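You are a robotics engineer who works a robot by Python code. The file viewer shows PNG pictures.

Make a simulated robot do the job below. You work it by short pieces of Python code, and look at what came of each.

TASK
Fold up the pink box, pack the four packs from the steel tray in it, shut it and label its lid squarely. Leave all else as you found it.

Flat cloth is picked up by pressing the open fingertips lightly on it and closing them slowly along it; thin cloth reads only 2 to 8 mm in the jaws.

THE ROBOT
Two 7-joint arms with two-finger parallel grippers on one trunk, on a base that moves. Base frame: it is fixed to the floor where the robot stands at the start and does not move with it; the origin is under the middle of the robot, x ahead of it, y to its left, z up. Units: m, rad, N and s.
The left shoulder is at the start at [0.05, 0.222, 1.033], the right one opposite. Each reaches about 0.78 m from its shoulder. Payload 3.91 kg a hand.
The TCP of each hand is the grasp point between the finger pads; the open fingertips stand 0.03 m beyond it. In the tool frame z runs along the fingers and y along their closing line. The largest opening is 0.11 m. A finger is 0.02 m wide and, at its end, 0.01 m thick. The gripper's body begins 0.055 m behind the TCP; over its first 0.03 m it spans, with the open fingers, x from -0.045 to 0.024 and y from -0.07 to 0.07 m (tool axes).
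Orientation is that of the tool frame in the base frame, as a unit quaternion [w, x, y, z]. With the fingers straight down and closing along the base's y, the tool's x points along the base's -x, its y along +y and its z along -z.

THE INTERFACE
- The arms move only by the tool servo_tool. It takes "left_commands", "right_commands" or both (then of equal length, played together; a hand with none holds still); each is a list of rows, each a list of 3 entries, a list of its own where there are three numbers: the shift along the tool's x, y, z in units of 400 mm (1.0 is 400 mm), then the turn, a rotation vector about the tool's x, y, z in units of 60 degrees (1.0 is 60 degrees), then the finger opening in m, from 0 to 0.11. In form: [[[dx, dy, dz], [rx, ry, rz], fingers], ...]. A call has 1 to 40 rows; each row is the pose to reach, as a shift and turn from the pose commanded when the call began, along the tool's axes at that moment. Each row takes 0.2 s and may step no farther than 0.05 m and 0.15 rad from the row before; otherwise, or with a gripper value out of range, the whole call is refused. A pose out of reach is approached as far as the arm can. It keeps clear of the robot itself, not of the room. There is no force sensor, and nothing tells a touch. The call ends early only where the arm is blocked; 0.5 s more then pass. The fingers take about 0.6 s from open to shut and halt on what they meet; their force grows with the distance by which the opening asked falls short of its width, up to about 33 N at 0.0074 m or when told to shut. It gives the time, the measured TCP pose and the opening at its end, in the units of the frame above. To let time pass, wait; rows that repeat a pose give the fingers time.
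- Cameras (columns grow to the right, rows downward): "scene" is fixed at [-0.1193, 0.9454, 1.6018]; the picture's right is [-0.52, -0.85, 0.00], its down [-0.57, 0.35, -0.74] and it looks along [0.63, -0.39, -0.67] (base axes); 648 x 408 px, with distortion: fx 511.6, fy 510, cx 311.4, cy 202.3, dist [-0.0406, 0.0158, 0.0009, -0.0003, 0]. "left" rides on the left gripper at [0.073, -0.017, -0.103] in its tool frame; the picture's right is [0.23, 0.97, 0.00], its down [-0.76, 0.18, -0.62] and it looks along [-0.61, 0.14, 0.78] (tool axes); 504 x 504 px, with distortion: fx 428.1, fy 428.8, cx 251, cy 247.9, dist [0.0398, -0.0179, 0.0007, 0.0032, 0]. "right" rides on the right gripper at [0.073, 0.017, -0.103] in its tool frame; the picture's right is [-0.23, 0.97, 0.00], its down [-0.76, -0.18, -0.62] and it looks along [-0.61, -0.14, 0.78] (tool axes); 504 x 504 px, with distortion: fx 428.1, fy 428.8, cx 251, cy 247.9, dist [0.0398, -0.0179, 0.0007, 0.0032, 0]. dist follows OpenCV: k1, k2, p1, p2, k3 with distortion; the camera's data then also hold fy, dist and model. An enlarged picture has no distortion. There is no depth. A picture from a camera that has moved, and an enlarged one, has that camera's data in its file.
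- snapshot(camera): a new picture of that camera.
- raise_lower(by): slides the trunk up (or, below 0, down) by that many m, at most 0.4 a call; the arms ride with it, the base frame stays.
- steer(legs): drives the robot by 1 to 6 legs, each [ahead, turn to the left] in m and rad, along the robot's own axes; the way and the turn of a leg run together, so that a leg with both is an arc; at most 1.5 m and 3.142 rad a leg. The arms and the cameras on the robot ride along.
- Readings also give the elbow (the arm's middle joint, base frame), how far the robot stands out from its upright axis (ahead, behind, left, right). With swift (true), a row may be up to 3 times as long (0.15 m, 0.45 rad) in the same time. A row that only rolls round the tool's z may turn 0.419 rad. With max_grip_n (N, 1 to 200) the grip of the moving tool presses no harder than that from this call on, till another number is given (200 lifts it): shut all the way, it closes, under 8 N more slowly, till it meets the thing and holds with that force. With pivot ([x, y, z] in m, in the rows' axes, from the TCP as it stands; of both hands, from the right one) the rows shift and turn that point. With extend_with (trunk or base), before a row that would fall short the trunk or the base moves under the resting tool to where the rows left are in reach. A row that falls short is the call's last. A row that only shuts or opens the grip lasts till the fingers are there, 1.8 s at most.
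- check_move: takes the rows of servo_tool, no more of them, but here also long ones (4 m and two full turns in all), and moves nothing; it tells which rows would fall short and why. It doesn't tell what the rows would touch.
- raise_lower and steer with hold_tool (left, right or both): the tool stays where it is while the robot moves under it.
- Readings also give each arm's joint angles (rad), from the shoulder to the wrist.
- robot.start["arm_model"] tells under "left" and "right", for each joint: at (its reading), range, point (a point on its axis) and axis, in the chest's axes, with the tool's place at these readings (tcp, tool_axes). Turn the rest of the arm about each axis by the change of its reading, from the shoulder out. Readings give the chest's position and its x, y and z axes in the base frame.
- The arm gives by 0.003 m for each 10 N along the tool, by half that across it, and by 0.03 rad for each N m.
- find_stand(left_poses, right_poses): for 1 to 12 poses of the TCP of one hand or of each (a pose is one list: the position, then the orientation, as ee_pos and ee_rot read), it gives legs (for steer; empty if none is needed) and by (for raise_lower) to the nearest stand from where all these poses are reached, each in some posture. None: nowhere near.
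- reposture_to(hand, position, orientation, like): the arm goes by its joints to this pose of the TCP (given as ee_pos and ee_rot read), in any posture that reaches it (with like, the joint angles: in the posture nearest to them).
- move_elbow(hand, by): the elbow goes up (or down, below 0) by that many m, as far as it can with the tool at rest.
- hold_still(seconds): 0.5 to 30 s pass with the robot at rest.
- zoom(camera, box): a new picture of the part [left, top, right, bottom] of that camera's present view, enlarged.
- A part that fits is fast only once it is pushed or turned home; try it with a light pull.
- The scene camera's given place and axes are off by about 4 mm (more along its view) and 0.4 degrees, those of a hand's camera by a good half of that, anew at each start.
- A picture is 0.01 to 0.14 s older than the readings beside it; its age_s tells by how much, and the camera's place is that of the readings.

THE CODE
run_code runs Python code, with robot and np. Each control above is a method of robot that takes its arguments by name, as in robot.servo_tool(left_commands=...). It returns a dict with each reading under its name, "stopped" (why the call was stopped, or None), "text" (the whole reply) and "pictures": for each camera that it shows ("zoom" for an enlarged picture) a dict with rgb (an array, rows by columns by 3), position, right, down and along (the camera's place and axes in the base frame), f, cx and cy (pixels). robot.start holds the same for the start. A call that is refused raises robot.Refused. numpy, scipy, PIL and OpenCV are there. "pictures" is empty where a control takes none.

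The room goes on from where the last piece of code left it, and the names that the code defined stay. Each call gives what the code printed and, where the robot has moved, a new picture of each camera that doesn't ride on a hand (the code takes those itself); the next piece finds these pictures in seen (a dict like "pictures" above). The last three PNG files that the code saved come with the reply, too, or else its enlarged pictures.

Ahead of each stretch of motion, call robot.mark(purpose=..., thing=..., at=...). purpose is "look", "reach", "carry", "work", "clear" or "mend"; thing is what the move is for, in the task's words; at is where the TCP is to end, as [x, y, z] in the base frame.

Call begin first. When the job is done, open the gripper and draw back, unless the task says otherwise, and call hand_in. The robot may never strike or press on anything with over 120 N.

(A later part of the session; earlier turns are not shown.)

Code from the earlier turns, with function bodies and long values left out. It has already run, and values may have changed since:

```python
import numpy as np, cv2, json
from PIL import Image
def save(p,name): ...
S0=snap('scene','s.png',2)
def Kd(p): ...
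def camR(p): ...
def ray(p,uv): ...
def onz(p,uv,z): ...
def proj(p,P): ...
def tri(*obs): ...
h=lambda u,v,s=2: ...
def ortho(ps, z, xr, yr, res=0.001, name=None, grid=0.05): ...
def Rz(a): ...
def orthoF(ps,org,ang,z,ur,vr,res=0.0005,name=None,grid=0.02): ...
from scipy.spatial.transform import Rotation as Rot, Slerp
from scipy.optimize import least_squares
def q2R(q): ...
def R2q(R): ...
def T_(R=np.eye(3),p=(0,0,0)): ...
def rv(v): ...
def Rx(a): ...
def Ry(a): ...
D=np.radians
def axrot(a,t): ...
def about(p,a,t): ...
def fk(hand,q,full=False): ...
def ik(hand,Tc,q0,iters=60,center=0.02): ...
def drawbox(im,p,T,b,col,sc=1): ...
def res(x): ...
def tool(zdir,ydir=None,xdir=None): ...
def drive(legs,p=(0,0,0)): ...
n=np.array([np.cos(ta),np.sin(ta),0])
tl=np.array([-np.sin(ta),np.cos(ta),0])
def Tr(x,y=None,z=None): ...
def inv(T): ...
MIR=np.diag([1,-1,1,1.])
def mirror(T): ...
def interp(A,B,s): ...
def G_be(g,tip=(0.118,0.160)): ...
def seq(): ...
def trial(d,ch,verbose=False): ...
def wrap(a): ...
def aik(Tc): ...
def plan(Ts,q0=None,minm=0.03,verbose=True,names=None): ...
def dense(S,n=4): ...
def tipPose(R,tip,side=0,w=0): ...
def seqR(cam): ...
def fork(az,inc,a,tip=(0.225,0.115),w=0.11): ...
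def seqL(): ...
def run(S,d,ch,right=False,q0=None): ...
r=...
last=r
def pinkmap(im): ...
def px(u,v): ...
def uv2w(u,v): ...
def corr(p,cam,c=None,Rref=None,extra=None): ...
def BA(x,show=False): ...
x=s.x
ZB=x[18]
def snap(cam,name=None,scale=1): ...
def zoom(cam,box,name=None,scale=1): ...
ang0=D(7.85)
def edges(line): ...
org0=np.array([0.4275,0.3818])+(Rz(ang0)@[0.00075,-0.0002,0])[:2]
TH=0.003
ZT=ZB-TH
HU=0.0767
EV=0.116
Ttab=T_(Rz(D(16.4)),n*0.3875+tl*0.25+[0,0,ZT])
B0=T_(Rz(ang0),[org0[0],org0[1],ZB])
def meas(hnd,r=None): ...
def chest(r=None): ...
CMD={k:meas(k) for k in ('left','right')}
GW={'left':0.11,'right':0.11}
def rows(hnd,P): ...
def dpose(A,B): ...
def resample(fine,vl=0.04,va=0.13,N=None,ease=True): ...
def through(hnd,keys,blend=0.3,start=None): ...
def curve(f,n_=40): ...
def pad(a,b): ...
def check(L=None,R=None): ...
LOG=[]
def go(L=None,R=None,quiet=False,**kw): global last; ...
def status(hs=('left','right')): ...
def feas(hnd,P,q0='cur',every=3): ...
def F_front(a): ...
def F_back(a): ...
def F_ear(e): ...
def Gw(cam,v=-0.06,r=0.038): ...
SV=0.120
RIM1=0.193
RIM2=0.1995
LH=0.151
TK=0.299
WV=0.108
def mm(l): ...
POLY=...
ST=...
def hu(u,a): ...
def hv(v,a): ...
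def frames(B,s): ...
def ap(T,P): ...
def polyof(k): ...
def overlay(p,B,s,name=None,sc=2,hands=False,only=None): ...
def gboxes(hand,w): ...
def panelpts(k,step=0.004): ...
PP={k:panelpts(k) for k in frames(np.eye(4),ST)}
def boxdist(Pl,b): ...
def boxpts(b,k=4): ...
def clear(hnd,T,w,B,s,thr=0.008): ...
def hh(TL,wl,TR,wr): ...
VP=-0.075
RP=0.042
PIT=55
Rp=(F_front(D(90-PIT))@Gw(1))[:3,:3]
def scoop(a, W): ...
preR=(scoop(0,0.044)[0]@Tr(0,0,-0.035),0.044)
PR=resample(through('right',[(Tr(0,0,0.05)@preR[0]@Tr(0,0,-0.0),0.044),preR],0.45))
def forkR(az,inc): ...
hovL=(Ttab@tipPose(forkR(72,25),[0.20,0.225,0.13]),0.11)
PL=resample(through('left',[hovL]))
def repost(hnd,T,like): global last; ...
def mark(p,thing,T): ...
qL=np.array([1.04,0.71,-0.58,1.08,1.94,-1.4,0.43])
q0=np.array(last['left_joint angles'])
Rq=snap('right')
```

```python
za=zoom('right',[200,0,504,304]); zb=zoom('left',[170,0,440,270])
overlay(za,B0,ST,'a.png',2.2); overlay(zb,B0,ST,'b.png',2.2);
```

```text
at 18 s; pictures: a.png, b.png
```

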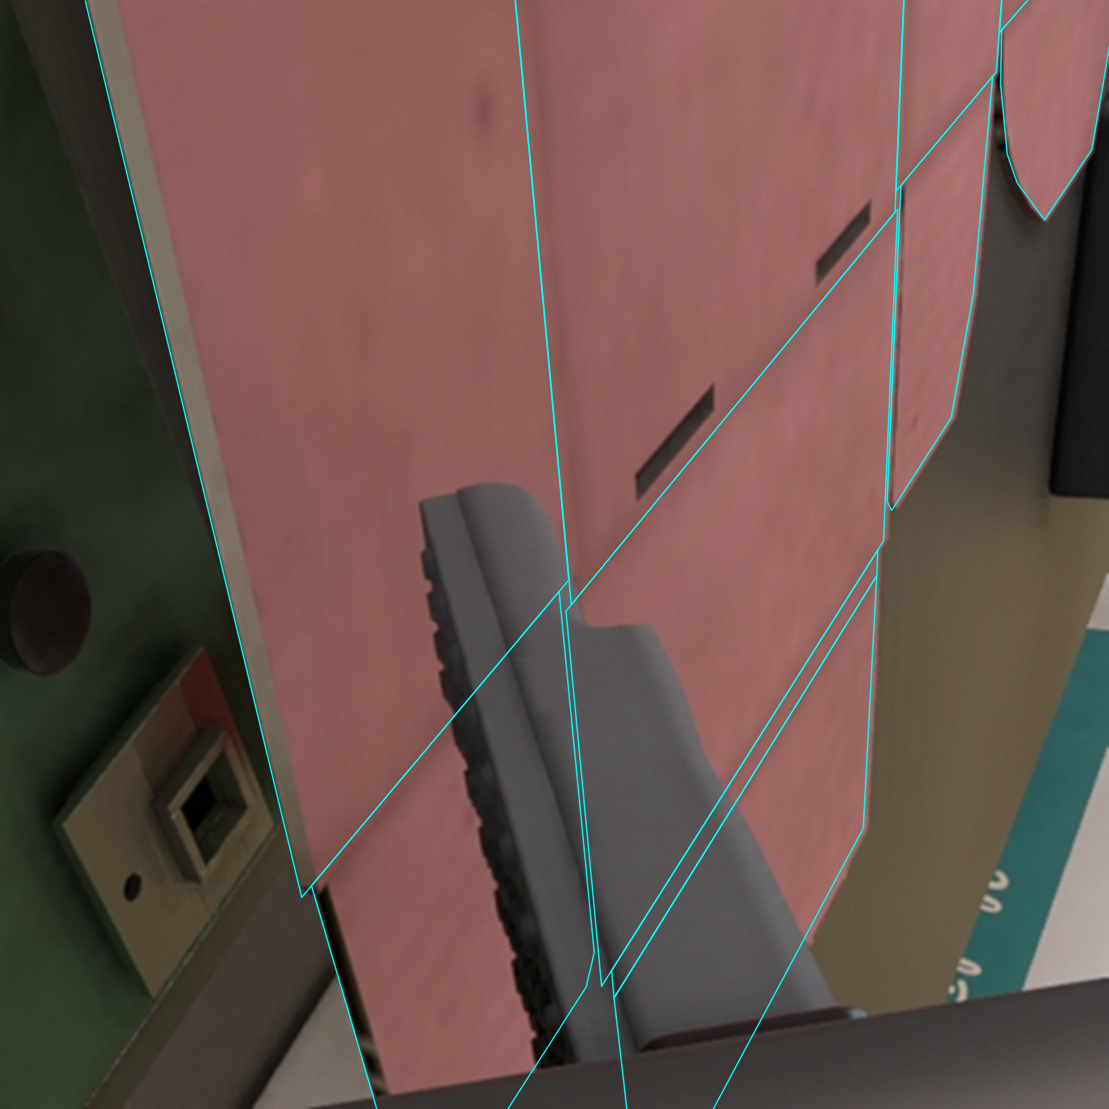

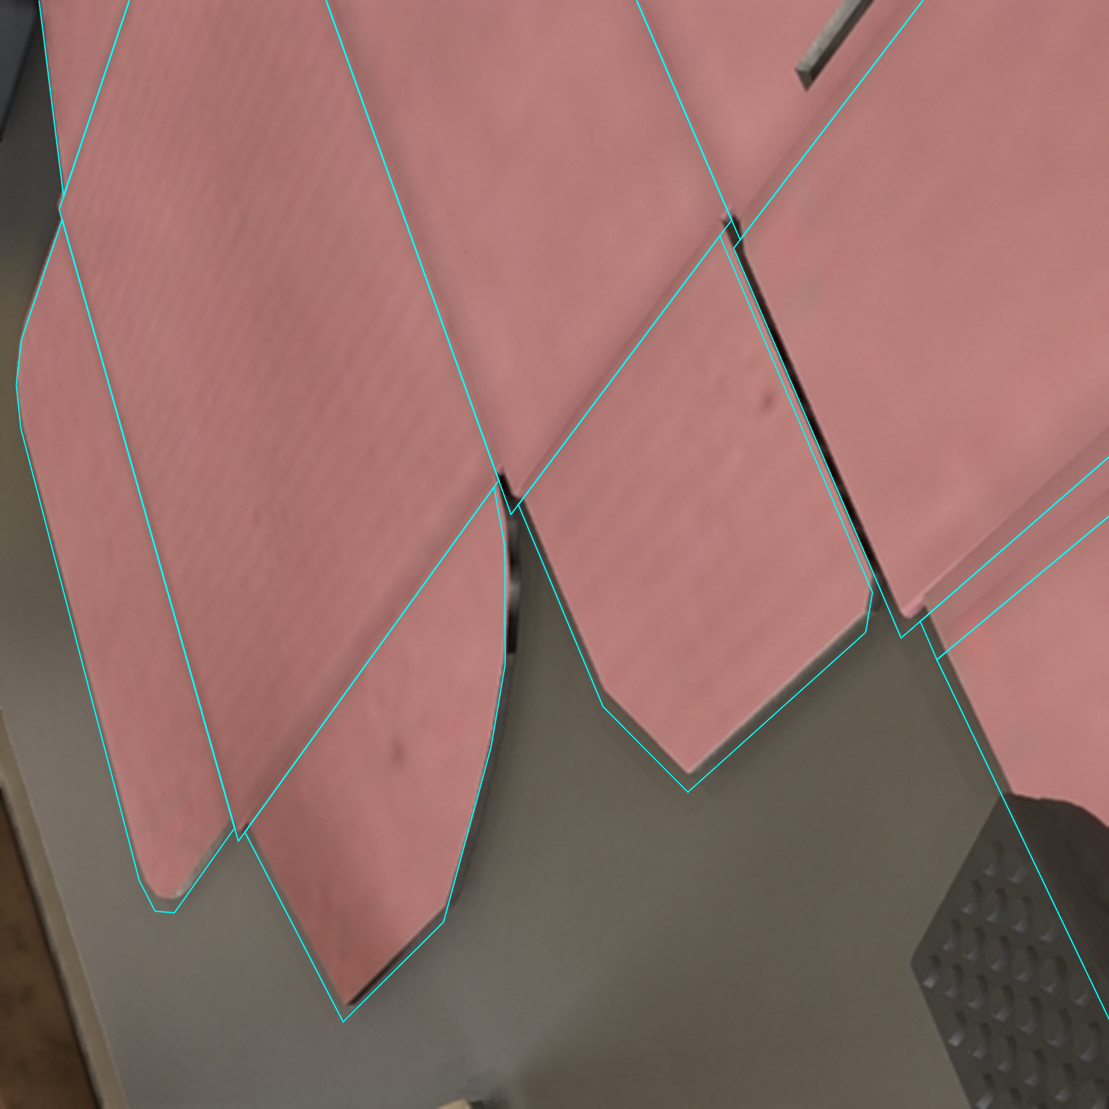

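```python
cS=corr(S0,'scene')
new=[('Lz',zb,[((132,188.3),(689,772)),((272,171.8),(347,1003)),((78.5,193),(906,618)),((56.4,110),(796,70)),((56.4,114.3),(807,90))]),
     ('Rz',za,[((-150.2,-116.5),(313,885)),((-56.3,-110),(636,478)),((-56.3,-114.2),(637,501)),((-24.8,-114.2),(714,408)),((-24.8,-110),(714,384)),((25,-110),(816,265)),((56.4,-114.2),(871,220)),((217,-171.8),(1045,219))])]
obs2=[]
for k,p,l in new:
    for (u,v),uv in l:
        spx=proj(cS,ap(B0,[u/1000,v/1000,0]))[0]; obs2.append((k,p,h(*uv,2.2),spx))
def BA2(x,show=False):
    R=[BA(x[:-12])]; z=x[18]; c={'scene':x[0:6],'left':x[6:12],'right':x[12:18]}; ex={'Lz':x[-12:-6],'Rz':x[-6:]}
    for k in ex: R.append(ex[k]/[.0006,.0006,.0006,.002,.002,.002])
    s_=corr(S0,'scene',c['scene'])
    for k,p,uv,spx in obs2:
        q=corr(p['raw'],p['cam'],c[p['cam']],p['Rf'],ex[k]); P=onz(s_,spx,z); o,v=ray(q,uv)
        e=np.cross(P-o,v); R.append(e/0.0005)
        if show: print(k,(e*1000).round(1))
    return np.concatenate(R)
_last=last; last=LOG0=r if False else dict(left_ee_rot=[0.0,-0.155,0.988,-0.001],left_ee_pos=[0.0504,0.6674,1.2264],right_ee_rot=[-0.001,-0.153,0.988,-0.001],right_ee_pos=[0.3063,0.3725,1.2091])
try:
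    s2=least_squares(BA2,np.r_[x,np.zeros(12)],x_scale=0.001); BA2(s2.x,True)
finally: last=_last
x2=s2.x; sd=np.sqrt(np.diag(np.linalg.inv(s2.jac.T@s2.jac)))
print(x2[:18].reshape(3,6),x2[18],sd[18],s2.cost); print(x2[20:44].reshape(4,6)); print(x2[-12:].reshape(2,6))
cS2=corr(S0,'scene',x2[:6])
pts=np.array([[-.15,-.116,0],[-.15,.116,0],[.299,.108,0],[.299,-.108,0],[0,0,0]])
Pn=np.array([onz(cS2,uv,x2[18]) for uv in proj(cS,ap(B0,pts))]); print(ap(inv(B0),Pn)-pts)
```

```text
Lz [-0.2 -0.  -0.2]
Lz [-0.2  0.2 -0.5]
Lz [ 0.2  0.5 -0. ]
Lz [ 0.1 -0.3  0.4]
Lz [ 0.1 -0.1  0.2]
Rz [0.9 0.2 1.1]
Rz [-0.4 -0.3 -0.6]
Rz [-0.2 -0.3 -0.2]
Rz [-0.1 -0.2 -0.1]
Rz [-0.2 -0.3 -0.3]
Rz [-0.2 -0.1 -0.5]
Rz [-0.  -0.2  0.1]
Rz [0.2 0.7 0.5]
[[-0.0006  0.0021  0.0081  0.0086  0.008   0.0009]
 [-0.0003 -0.0023 -0.0008 -0.0021 -0.0021  0.    ]
 [-0.0012  0.0001  0.0013  0.0008  0.0018  0.0015]] 0.9008275571388775 0.0006974790987363123 24.602304136811217
[[ 0.0003 -0.0001 -0.0001 -0.0003 -0.0006 -0.0002]
 [ 0.0001  0.0001  0.0001  0.0004 -0.0003  0.    ]
 [ 0.     -0.0002 -0.0001 -0.0006  0.0004 -0.0004]
 [-0.0001 -0.0001 -0.0001 -0.0002  0.0006 -0.0003]]
[[ 0.0001  0.0003  0.0006  0.0003 -0.0018  0.002 ]
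 [-0.0006 -0.     -0.0002 -0.0004 -0.0004 -0.0006]]
[[ 0.0004 -0.0002  0.0011]
 [ 0.0005 -0.0009  0.0011]
 [-0.0012 -0.0017  0.0011]
 [-0.0011 -0.0012  0.0011]
 [-0.0001 -0.0008  0.0011]]
at 18 s; pictures: none, as the robot has not moved
```

```python
CAL={'scene':x2[0:6].copy(),'left':x2[6:12].copy(),'right':x2[12:18].copy()}; ZB=0.9008; ZT=ZB-TH
B0=B0@Tr(0,-0.0008,0); B0[2,3]=ZB; Ttab[2,3]=ZT; B1=Ttab@Tr(0.04,0,TH)
up=lambda P,dz:(Tr(0,0,dz)@P[0],P[1])
P=[(interp(CMD['right'],up(scoop(0,0.040),0.002)[0],s),0.044-0.004*s) for s in (0.3,0.7,1.0)]
P+=[up(scoop(0,0.030),0.0015),up(scoop(0,0.021),0.001)]
for a in (7,14,21,28,35):
    P.append(scoop(a,0.0315*np.cos(D(PIT+a))+0.003*np.sin(D(PIT+a))))
P[-1]=(P[-1][0],0.0); P.append(P[-1]); 
for (T,w),a in zip(P[3:],(0,0,7,14,21,28,35)): print(a,round(w,4),clear('right',T,w,B0,dict(ST,front=a),0.006))
check(R=P)
mark('reach','pink box',P[-1][0]); go(R=P,max_grip_n=18)
ST['front']=35
za=zoom('right',[130,20,490,380]); overlay(za,B0,ST,'a.png',2); zs=zoom('scene',[250,110,570,320]); overlay(zs,B0,ST,'b.png',2);
```

```text
0 0.03 ['tip+1/front 2', 'tip+1/TABLE 4']
0 0.021 ['tip+1/front 1', 'tip-1/front -1', 'fing-1/front -0', 'tip+1/TABLE 4']
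7 0.0174 ['tip+1/front 0', 'tip-1/front 1', 'fing-1/front -0']
14 0.0141 ['tip+1/front 0', 'tip-1/front 1', 'fing-1/front -0', 'tip-1/TABLE 4']
21 0.0105 ['tip+1/front 0', 'tip-1/front 1', 'fing-1/front -0', 'tip-1/TABLE 5']
28 0.0068 ['tip+1/front 0', 'fing+1/front 3', 'tip-1/front 1', 'fing-1/front -0']
35 0.0 ['tip+1/front -1', 'fing+1/front -1', 'tip-1/front -2', 'fing-1/front -2']
every row is in reach
right t=20.6 err mm (table axes) [ 0.4 -0.1  1.6] rot deg [ 0.2 -0.6  0.2] w 0.0027 q [ 1.94  0.05 -2.24  2.33 -2.35  1.64  1.03] chest z 1.1465
at 21 s; pictures: scene, a.png, b.png
```

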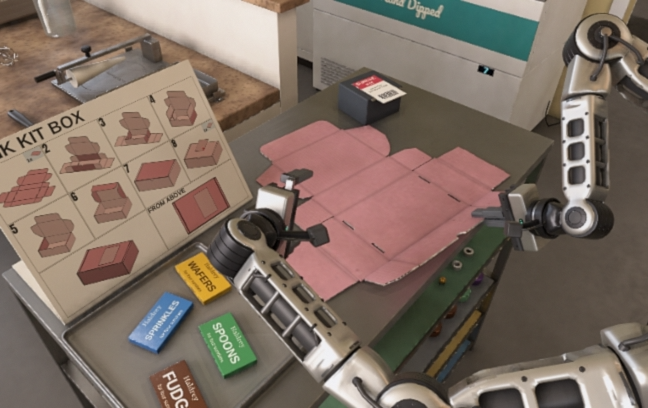

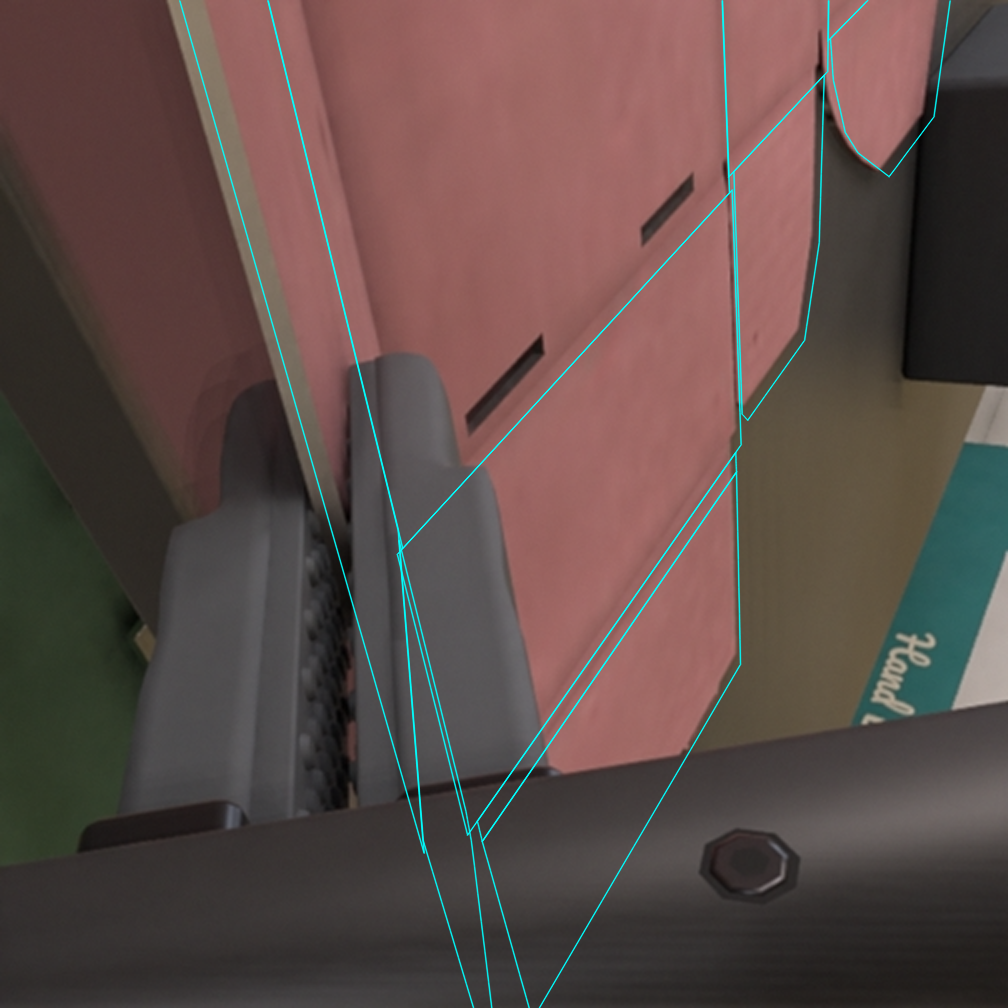

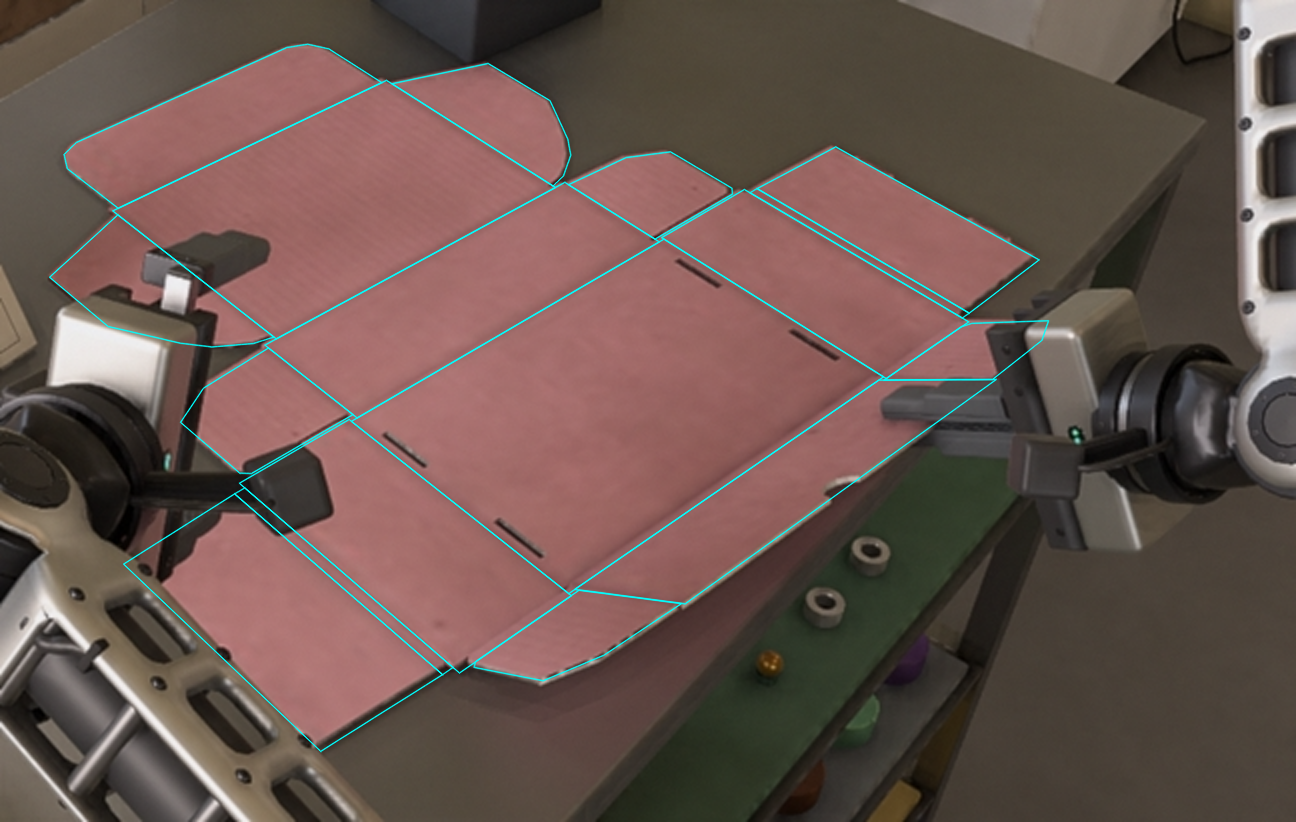

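```python
def fit(O,B,s,free,dof=(0,1,2,3,4,5),prior=None,show=True,sp=None):
    """O: (pic, scale, panel, (u,v[,w]) mm, (px,py)); an item with two model points is a point on that line"""
    sp=sp or [.02,.02,.02,.1,.1,.1]
    def unpack(x):
        d=np.zeros(6); d[list(dof)]=x[:len(dof)]; s2=dict(s)
        for k,a in zip(free,x[len(dof):]): s2[k]=s[k]+np.degrees(a)
        return B@T_(rv(d[3:]),d[:3]),s2
    def f(x,pr=False):
        B2,s2=unpack(x); F=frames(B2,s2); R=[]
        for p,sc,k,m,uv in O:
            o,v=ray(p,h(*uv,sc)); m=np.array(m,float)/1000
            if m.ndim==1:
                P=ap(F[k],np.r_[m,0][:3])[0]; e=np.cross(P-o,v)
            else:
                a,b=[ap(F[k],np.r_[q,0][:3])[0] for q in m]; nn=np.cross(b-a,v); e=np.array([(a-o)@nn/np.linalg.norm(nn)])
            R.append(e/0.001)
            if pr: print(' ',k,m.ravel()*1000,'%.1f'%(np.linalg.norm(e)*1000))
        R.append(x[:len(dof)]/np.array(sp)[list(dof)]); R.append(x[len(dof):]/1.0)
        if prior: R.append(prior(B2,s2,F))
        return np.concatenate(R)
    r=least_squares(f,np.zeros(len(dof)+len(free)),x_scale=0.01,loss='soft_l1')
    if show: f(r.x,True)
    B2,s2=unpack(r.x); Bt=inv(Ttab)@B2
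    print('box in table frame mm',(Bt[:3,3]*1000).round(1),'rot deg',np.degrees(Rot.from_matrix(Bt[:3,:3]).as_rotvec()).round(1),{k:round(s2[k],1) for k in free})
    return B2,s2
O=[(za,2,'floor',(-56.3,-110),(468,417)),(za,2,'floor',(-24.8,-110),(543,334)),(za,2,'floor',(-24.8,-114.2),(543,356)),(za,2,'floor',(56.3,-110),(693,173)),(za,2,'floor',(25,-114.2),(642,248)),
 (za,2,'front',((-150.2,-60),(-150.2,60)),(206,0)),(za,2,'front',((-150.2,-60),(-150.2,60)),(335,480)),
 (zs,2,'floor',(-56.3,112),(542,556)),(zs,2,'floor',(56.3,112),(385,434)),(zs,2,'floor',(-56.3,-112),(838,359)),(zs,2,'floor',(56.3,-112),(678,260)),(zs,2,'efL',(-132,188.3),(542,682)),(zs,2,'efL',(-84,188.3),(476,664)),(zs,2,'front',(-150.2,116),(685,602))]
B,s=fit(O,B0,ST,['front'])
Gc=inv(frames(B,s)['front'])@meas('right'); print(Gc, 'tips',ap(Gc,[0,0,0.03]))
```

```text
floor [ -56.3 -110. ] 1.2
  floor [ -24.8 -110. ] 0.9
  floor [ -24.8 -114.2] 0.7
  floor [  56.3 -110. ] 1.0
  floor [  25.  -114.2] 0.8
  front [-150.2  -60.  -150.2   60. ] 0.5
  front [-150.2  -60.  -150.2   60. ] 0.2
  floor [-56.3 112. ] 1.8
  floor [ 56.3 112. ] 0.9
  floor [ -56.3 -112. ] 0.3
  floor [  56.3 -112. ] 1.7
  efL [-132.   188.3] 1.4
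  efL [-84.  188.3] 2.0
  front [-150.2  116. ] 0.3
box in table frame mm [132.2  -2.7   4.5] rot deg [ 0.3  1.1 -8.2] {'front': np.float64(32.5)}
[[ 0.0028  0.0141  0.9999 -0.1492]
 [ 1.     -0.0023 -0.0028 -0.0763]
 [ 0.0023  0.9999 -0.0141 -0.0015]
 [ 0.      0.      0.      1.    ]] tips [[-0.1192 -0.0764 -0.0019]]
at 21 s; pictures: none, as the robot has not moved
```

```python
G0=inv(B0@F_front(D(35)))@CMD['right']
fine=curve(lambda s:(Tr(0,0,-0.001*min(1,3*s))@interp(B0,B1,min(1,s*1.1))@F_front(D(35+75*s))@G0,0.0))
P=resample(fine,0.025,0.11); P.append(P[-1]); n1=len(P)
P2=[(P[-1][0],0.025)]+[(Tr(0,0,-0.001)@B1@F_front(D(a))@G0,w) for a,w in ((105,0.05),(98,0.07),(92,0.08),(90,0.08))]
check(R=P+P2)
mark('work','pink box',P[-1][0]); go(R=P)
ST['front']=110
zs=zoom('scene',[290,130,610,340]); overlay(zs,B1,ST,'a.png',1.7)
go(R=P2)
ST['front']=90
za=snap('right'); overlay(za,B1,ST,'c.png',2); zs=zoom('scene',[290,130,610,340]); overlay(zs,B1,ST,'b.png',2);
```

```text
every row is in reach
right t=23.5 err mm (table axes) [-0.4  1.9  3.9] rot deg [ 0.7 -0.5 -0. ] w 0.0027 q [ 1.86  0.45 -1.93  1.71 -1.02  1.44 -0.43] chest z 1.1471
right t=25.1 err mm (table axes) [ 0.3 -0.6  0.7] rot deg [ 0.1 -0.3  0.1] w 0.0795 q [ 2.01  0.5  -1.99  2.07 -1.32  1.23 -0.1 ] chest z 1.147
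at 25 s; pictures: scene, a.png, c.png, b.png
```

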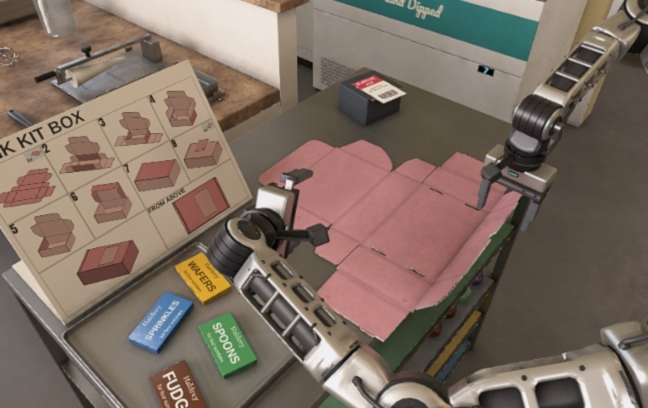

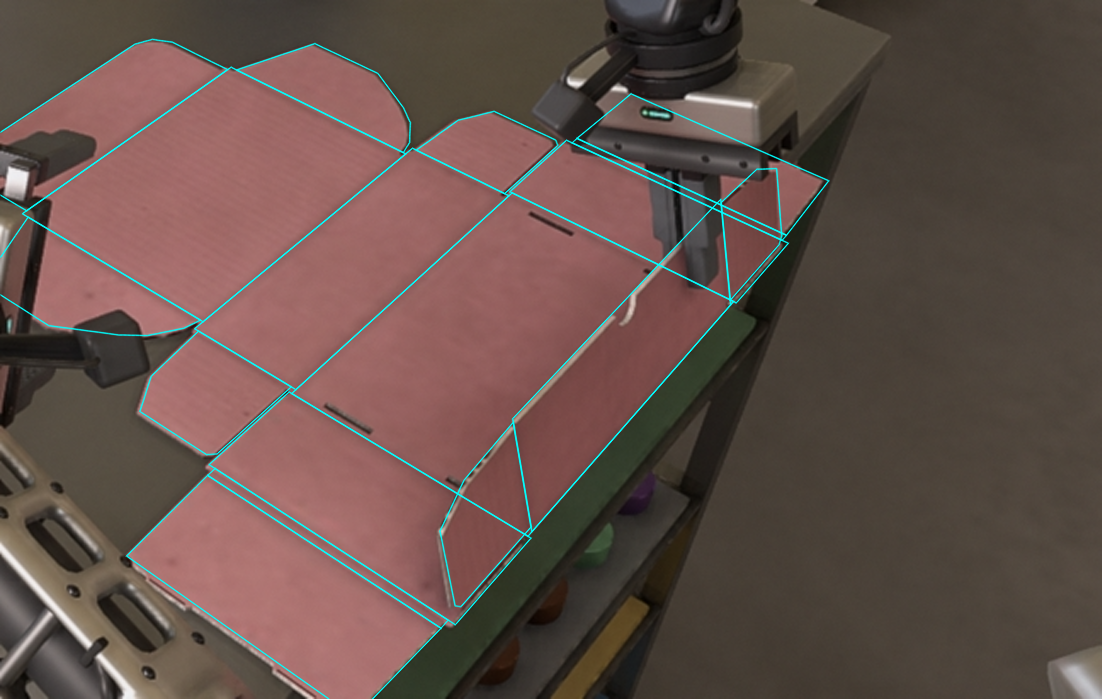

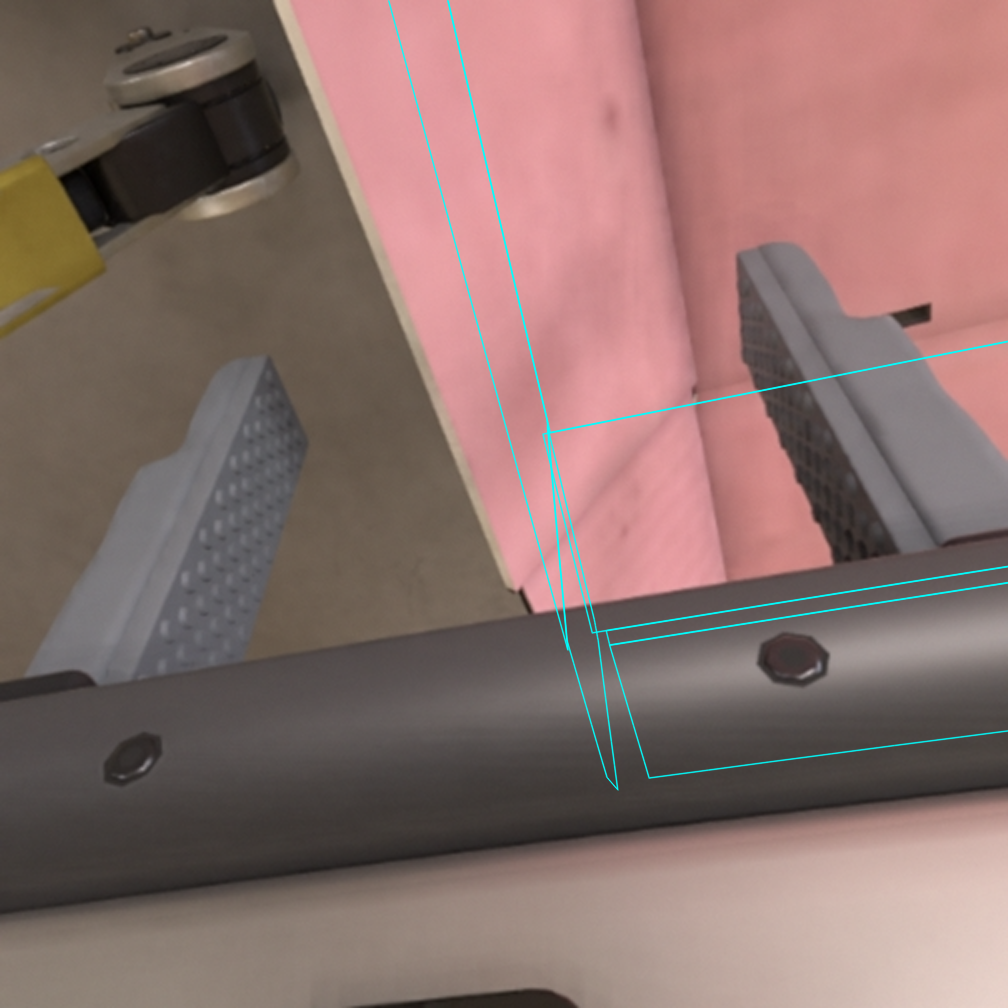

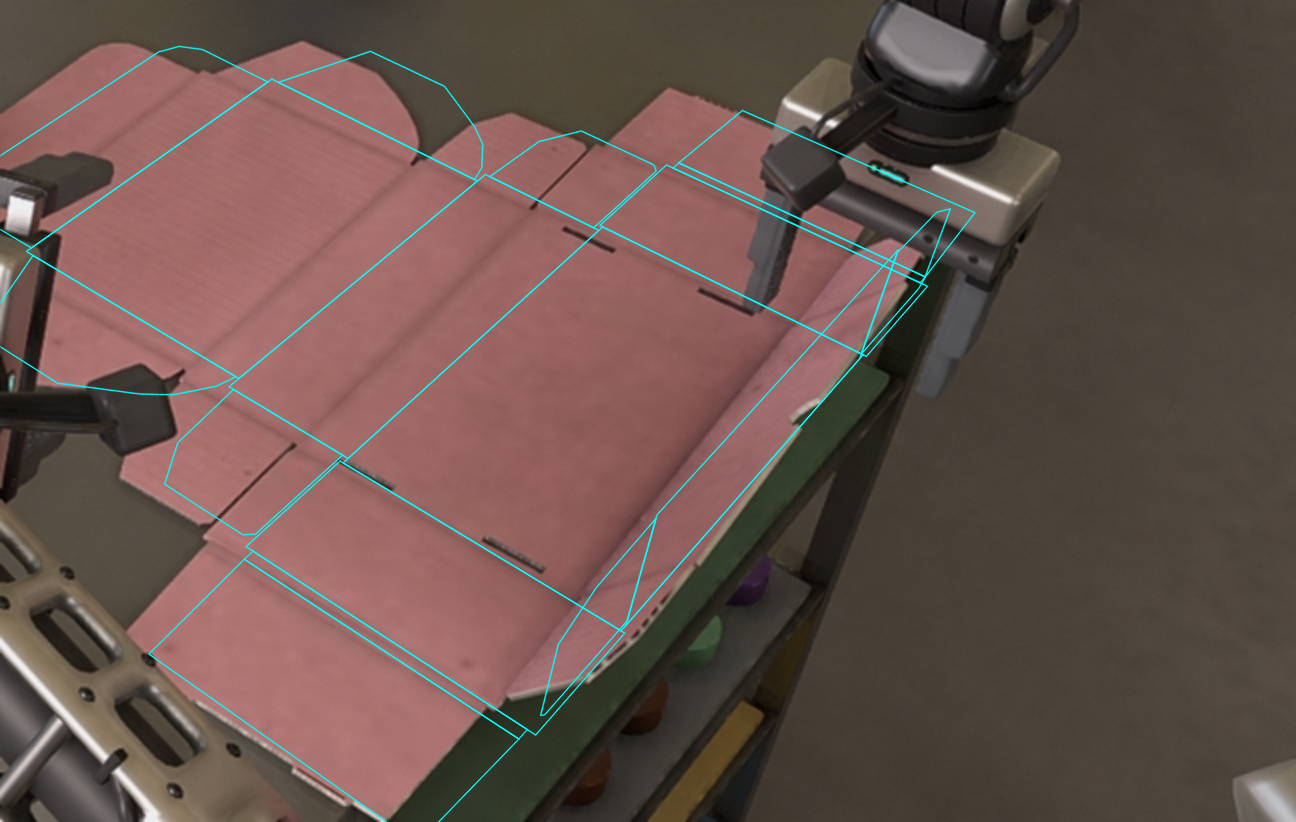

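```python
O=[(zs,2,'floor',(-56.3,112),(543,570)),(zs,2,'floor',(-24.8,112),(484,539)),(zs,2,'floor',(56.3,-112),(563,229)),(zs,2,'floor',(25,-112),(614,250)),(zs,2,'floor',(-24.8,-112),(699,291)),
 (zs,2,'wingR',(272,171.8),(302,41)),(zs,2,'innerR',(71.5,270),(669,88)),(zs,2,'outerL',(78.5,193),(205,539)),
 (zs,2,'efL',(-132,188.3),(588,679)),(zs,2,'efL',(-84,188.3),(509,695)),(zs,2,'front',(-150.2,116),(696,563)),(zs,2,'front',(-150.2,-116),(905,285)),
 (za,2,'front',(-150.2,-116.5),(521,588)),(za,2,'front',((-150.2,-60),(-150.2,60)),(294,0)),(za,2,'floor',(-24.8,-110),(931,302)),(za,2,'floor',(-77.5,-116.5),(695,390))]
B,s=fit(O,B1@Tr(0.03,0,0),dict(ST,front=55),['front'],dof=(0,1,5))
ST=s
overlay(zs,B,ST,'b.png',2);
```

```text
floor [-56.3 112. ] 0.6
  floor [-24.8 112. ] 0.3
  floor [  56.3 -112. ] 0.3
  floor [  25. -112.] 0.8
  floor [ -24.8 -112. ] 0.7
  wingR [272.  171.8] 0.8
  innerR [ 71.5 270. ] 0.5
  outerL [ 78.5 193. ] 2.2
  efL [-132.   188.3] 1.0
  efL [-84.  188.3] 1.2
  front [-150.2  116. ] 0.6
  front [-150.2 -116. ] 3.0
  front [-150.2 -116.5] 2.9
  front [-150.2  -60.  -150.2   60. ] 1.7
  floor [ -24.8 -110. ] 0.4
  floor [ -77.5 -116.5] 0.7
box in table frame mm [69.7  4.8  3. ] rot deg [0.  0.  3.1] {'front': np.float64(52.0)}
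at 25 s; pictures: b.png
```

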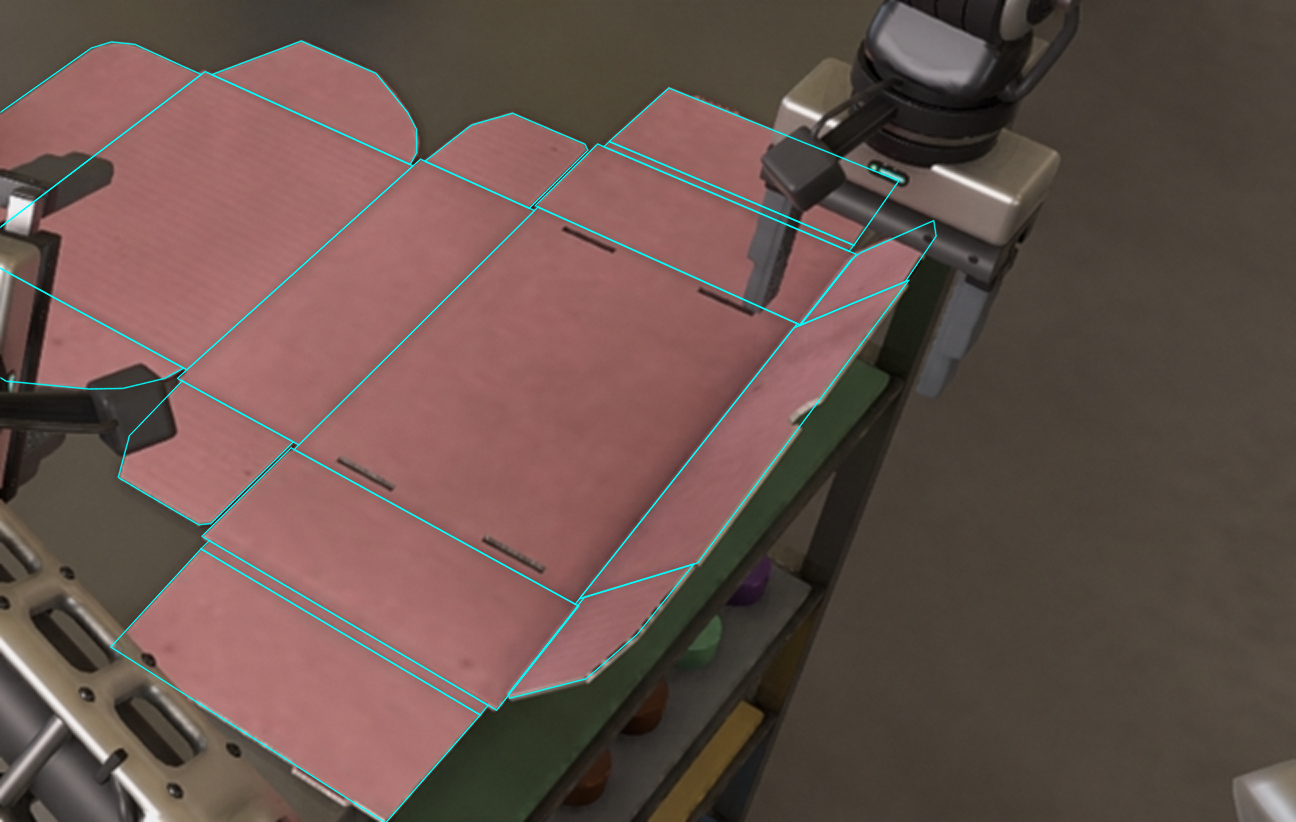

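```python
Bc=B.copy()
G1=Gw(1,v=-0.032,r=0.038)
Tp=Bc@F_front(D(52))@G1
P=resample(through('right',[(Tp,0.03)]),0.02,0.11)
for T,w in P: print(clear('right',T,w,Bc,ST,0.005))
P+=[(Tp,0.012),(Tp,0.0)]
def tiltB(oh,t,y=0.0): return Ttab@Ry4(-t)@Tr(HU-oh,y,TH)
def Ry4(a): return T_(Ry(D(a)))
def ob(s):
    s1=min(1,s/0.55); t=45*np.clip((s-0.5)/0.5,0,1)
    Bf=interp(Bc,tiltB(0.045,0),s1); Bs=Ttab@Ry4(-t)@inv(Ttab)@Bf
    return Bs,52+53*s1+t
fine=curve(lambda s:(ob(s)[0]@F_front(D(ob(s)[1]))@G1,0.0))
Q=resample(fine,0.012,0.11)
Bs,a=ob(1); print(a,clear('right',*Q[-1],Bs,dict(ST,front=a),0.012)); 
for s in (0.6,0.8,1): print(clear('left',CMD['left'],.11,ob(s)[0],dict(ST,front=ob(s)[1]),0.03))
print(len(P),len(Q)); check(R=P+Q)
```

```text
[]
[]
[]
[]
[]
[]
[]
[]
150.0 ['tip+1/floor 12', 'rail/floor 9', 'tip+1/front -1', 'fing+1/front -1', 'tip-1/front -2', 'fing-1/front -2']
[]
[]
['tip-1/wingL 24']
10 13
every row is in reach
at 25 s; pictures: scene
```

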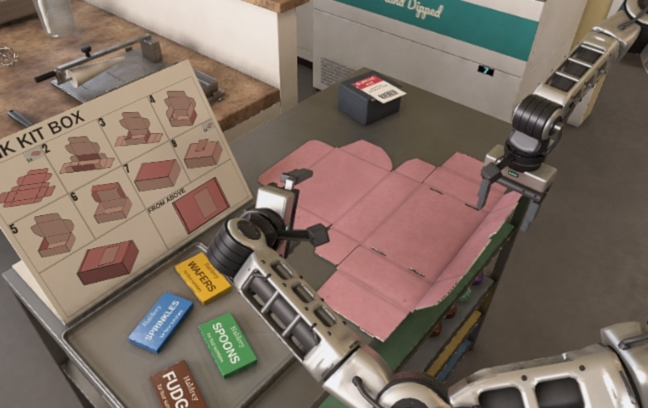

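```python
mark('work','pink box',Q[-1][0]); go(R=P+Q+[Q[-1]],max_grip_n=25)
Bs,a=ob(1); ST['front']=a
zs=zoom('scene',[250,40,620,340]); overlay(zs,Bs,ST,'b.png',2);
za=snap('right'); overlay(za,Bs,ST,'c.png',2);
```

```text
right t=31.4 err mm (table axes) [-3.   0.6  8.3] rot deg [0.2 0.3 0.2] w 0.0024 q [ 1.81  0.32 -1.94  1.7  -1.11  1.33 -0.32] chest z 1.1476
at 32 s; pictures: scene, b.png, c.png
```

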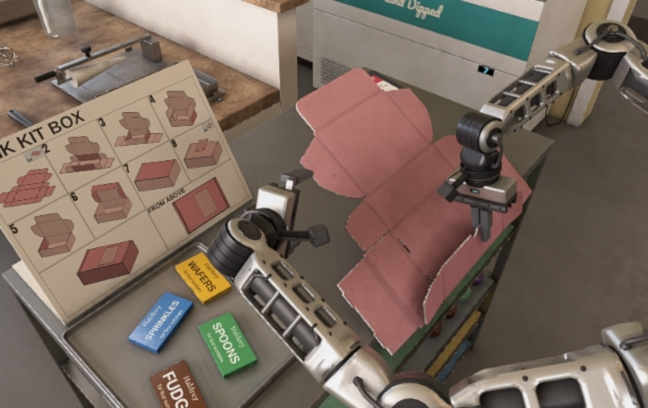

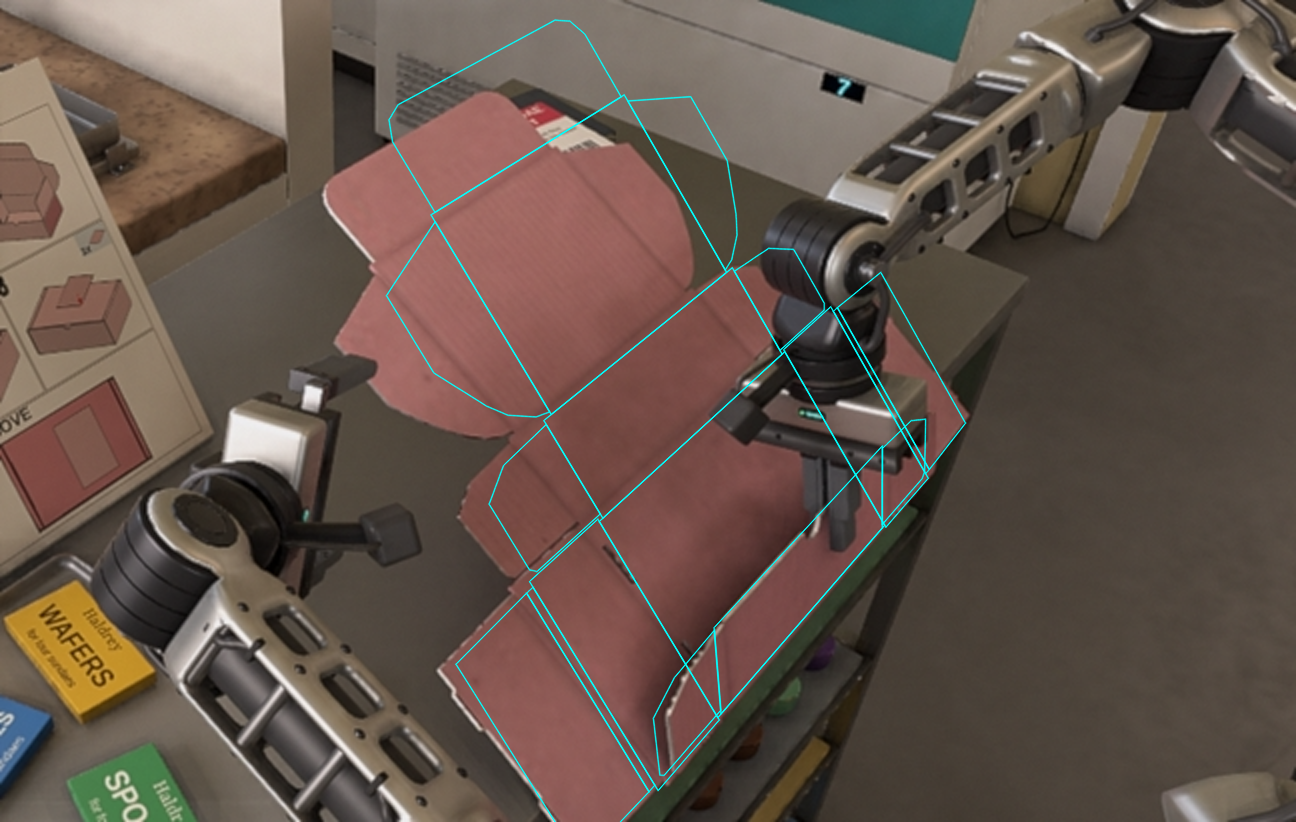

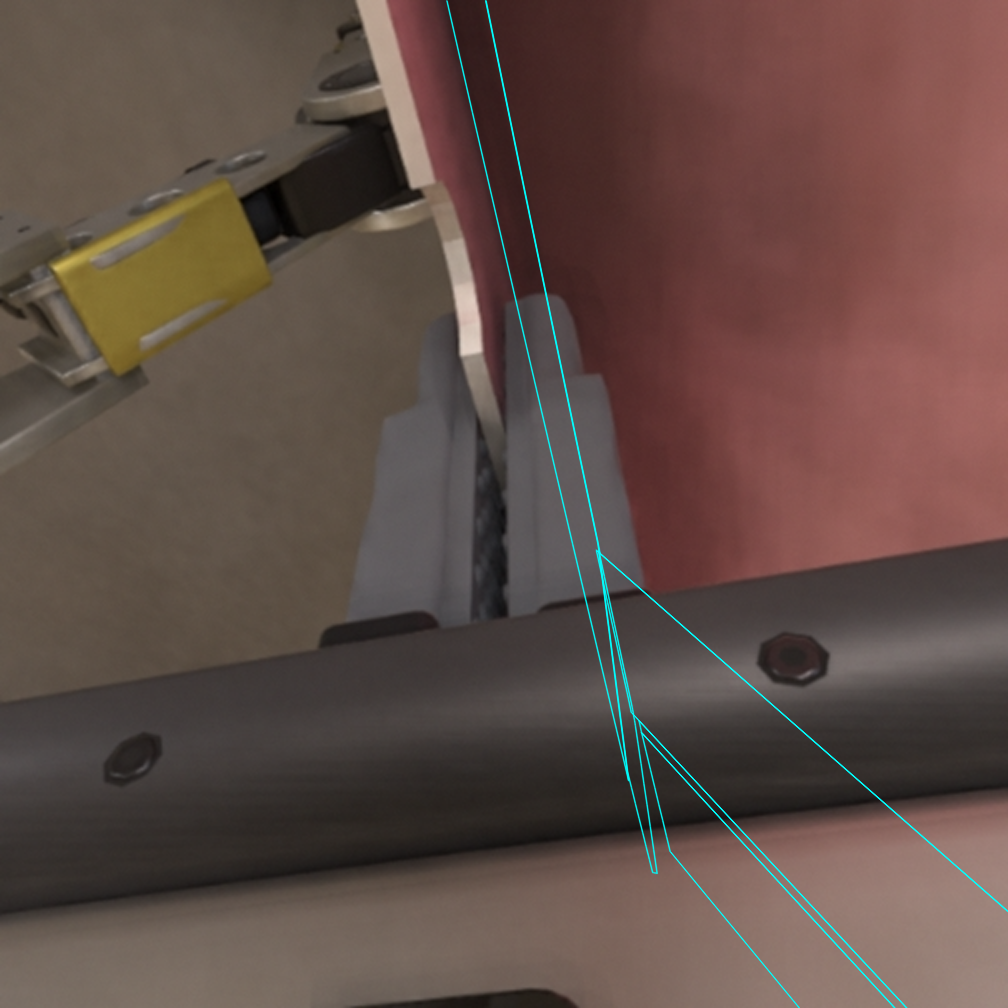

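```python
Fw=meas('right')@inv(G1)
def pr(B2,s2,F):
    d=inv(Fw)@F['front']; c=ap(d,[-HU-0.055,-0.032,0])[0]-[-HU-0.055,-0.032,0]
    return np.r_[c/[.003,.003,.001],Rot.from_matrix(d[:3,:3]).as_rotvec()/[.01,.015,.03]]
O=[(zs,2,'lid',(299,108),(373,266)),(zs,2,'wingL',(272,171.8),(336,342)),(zs,2,'wingR',(272,171.8),(626,144)),(zs,2,'ebL',(132,188.3),(462,517)),(zs,2,'back',(151,116),(513,437)),(zs,2,'floor',(78,116),(576,524)),
 (zs,2,'floor',(56.3,112),(604,546)),(zs,2,'floor',(25,112),(633,583)),(zs,2,'innerL',(71.5,270),(442,668)),(zs,2,'outerL',(78.5,193),(512,589)),(zs,2,'back',(151,-116),(693,290))]
B,s=fit(O,tiltB(0.045,37),dict(ST,front=142),['front','back','lid','outerL'],prior=pr)
overlay(zs,B,s,'b.png',2);
```

```text
lid [299. 108.] 0.6
  wingL [272.  171.8] 2.1
  wingR [272.  171.8] 0.4
  ebL [132.  188.3] 0.3
  back [151. 116.] 1.0
  floor [ 78. 116.] 1.8
  floor [ 56.3 112. ] 1.0
  floor [ 25. 112.] 1.1
  innerL [ 71.5 270. ] 0.3
  outerL [ 78.5 193. ] 1.3
  back [ 151. -116.] 1.7
box in table frame mm [27.3 -2.7 17.1] rot deg [  0.8 -31.2   0.7] {'front': np.float64(136.6), 'back': np.float64(5.0), 'lid': np.float64(-6.6), 'outerL': np.float64(1.6)}
at 32 s; pictures: b.png
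```

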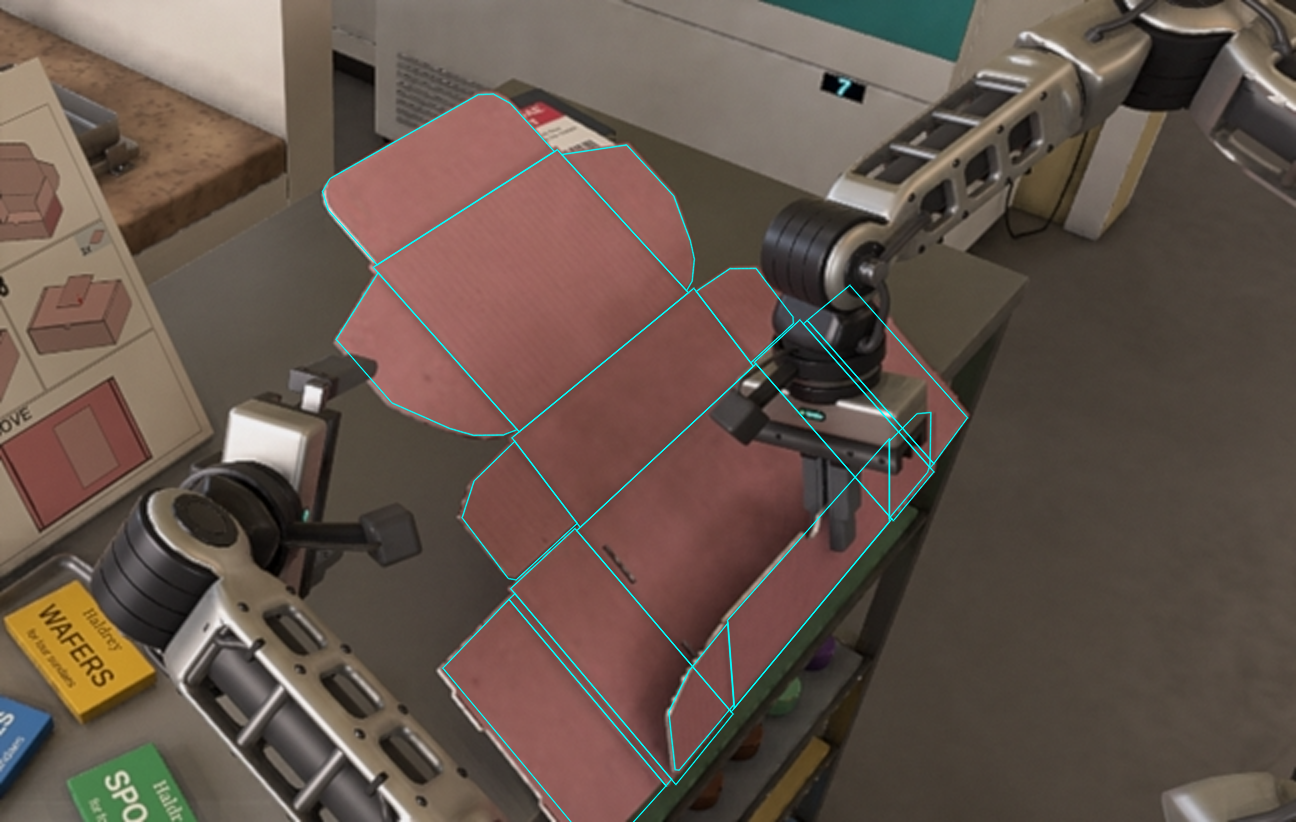

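```python
def obT(t,wall=105,oh=0.045): return tiltB(oh,t)@F_front(D(wall+t))@G1
Q=[(obT(t),0.0) for t in (48.5,52,52)]
mark('work','pink box',Q[-1][0]); go(R=Q)
zs=zoom('scene',[250,40,620,340]); overlay(zs,B,s,'b.png',2);
zl=snap('left'); overlay(zl,B,s,'c.png',2);
```

```text
right t=33.1 err mm (table axes) [-4.8 -0.3  9.6] rot deg [0.1 0.4 0.2] w 0.0024 q [ 1.8   0.32 -1.94  1.69 -1.11  1.33 -0.33] chest z 1.1484
at 34 s; pictures: scene, b.png, c.png
```

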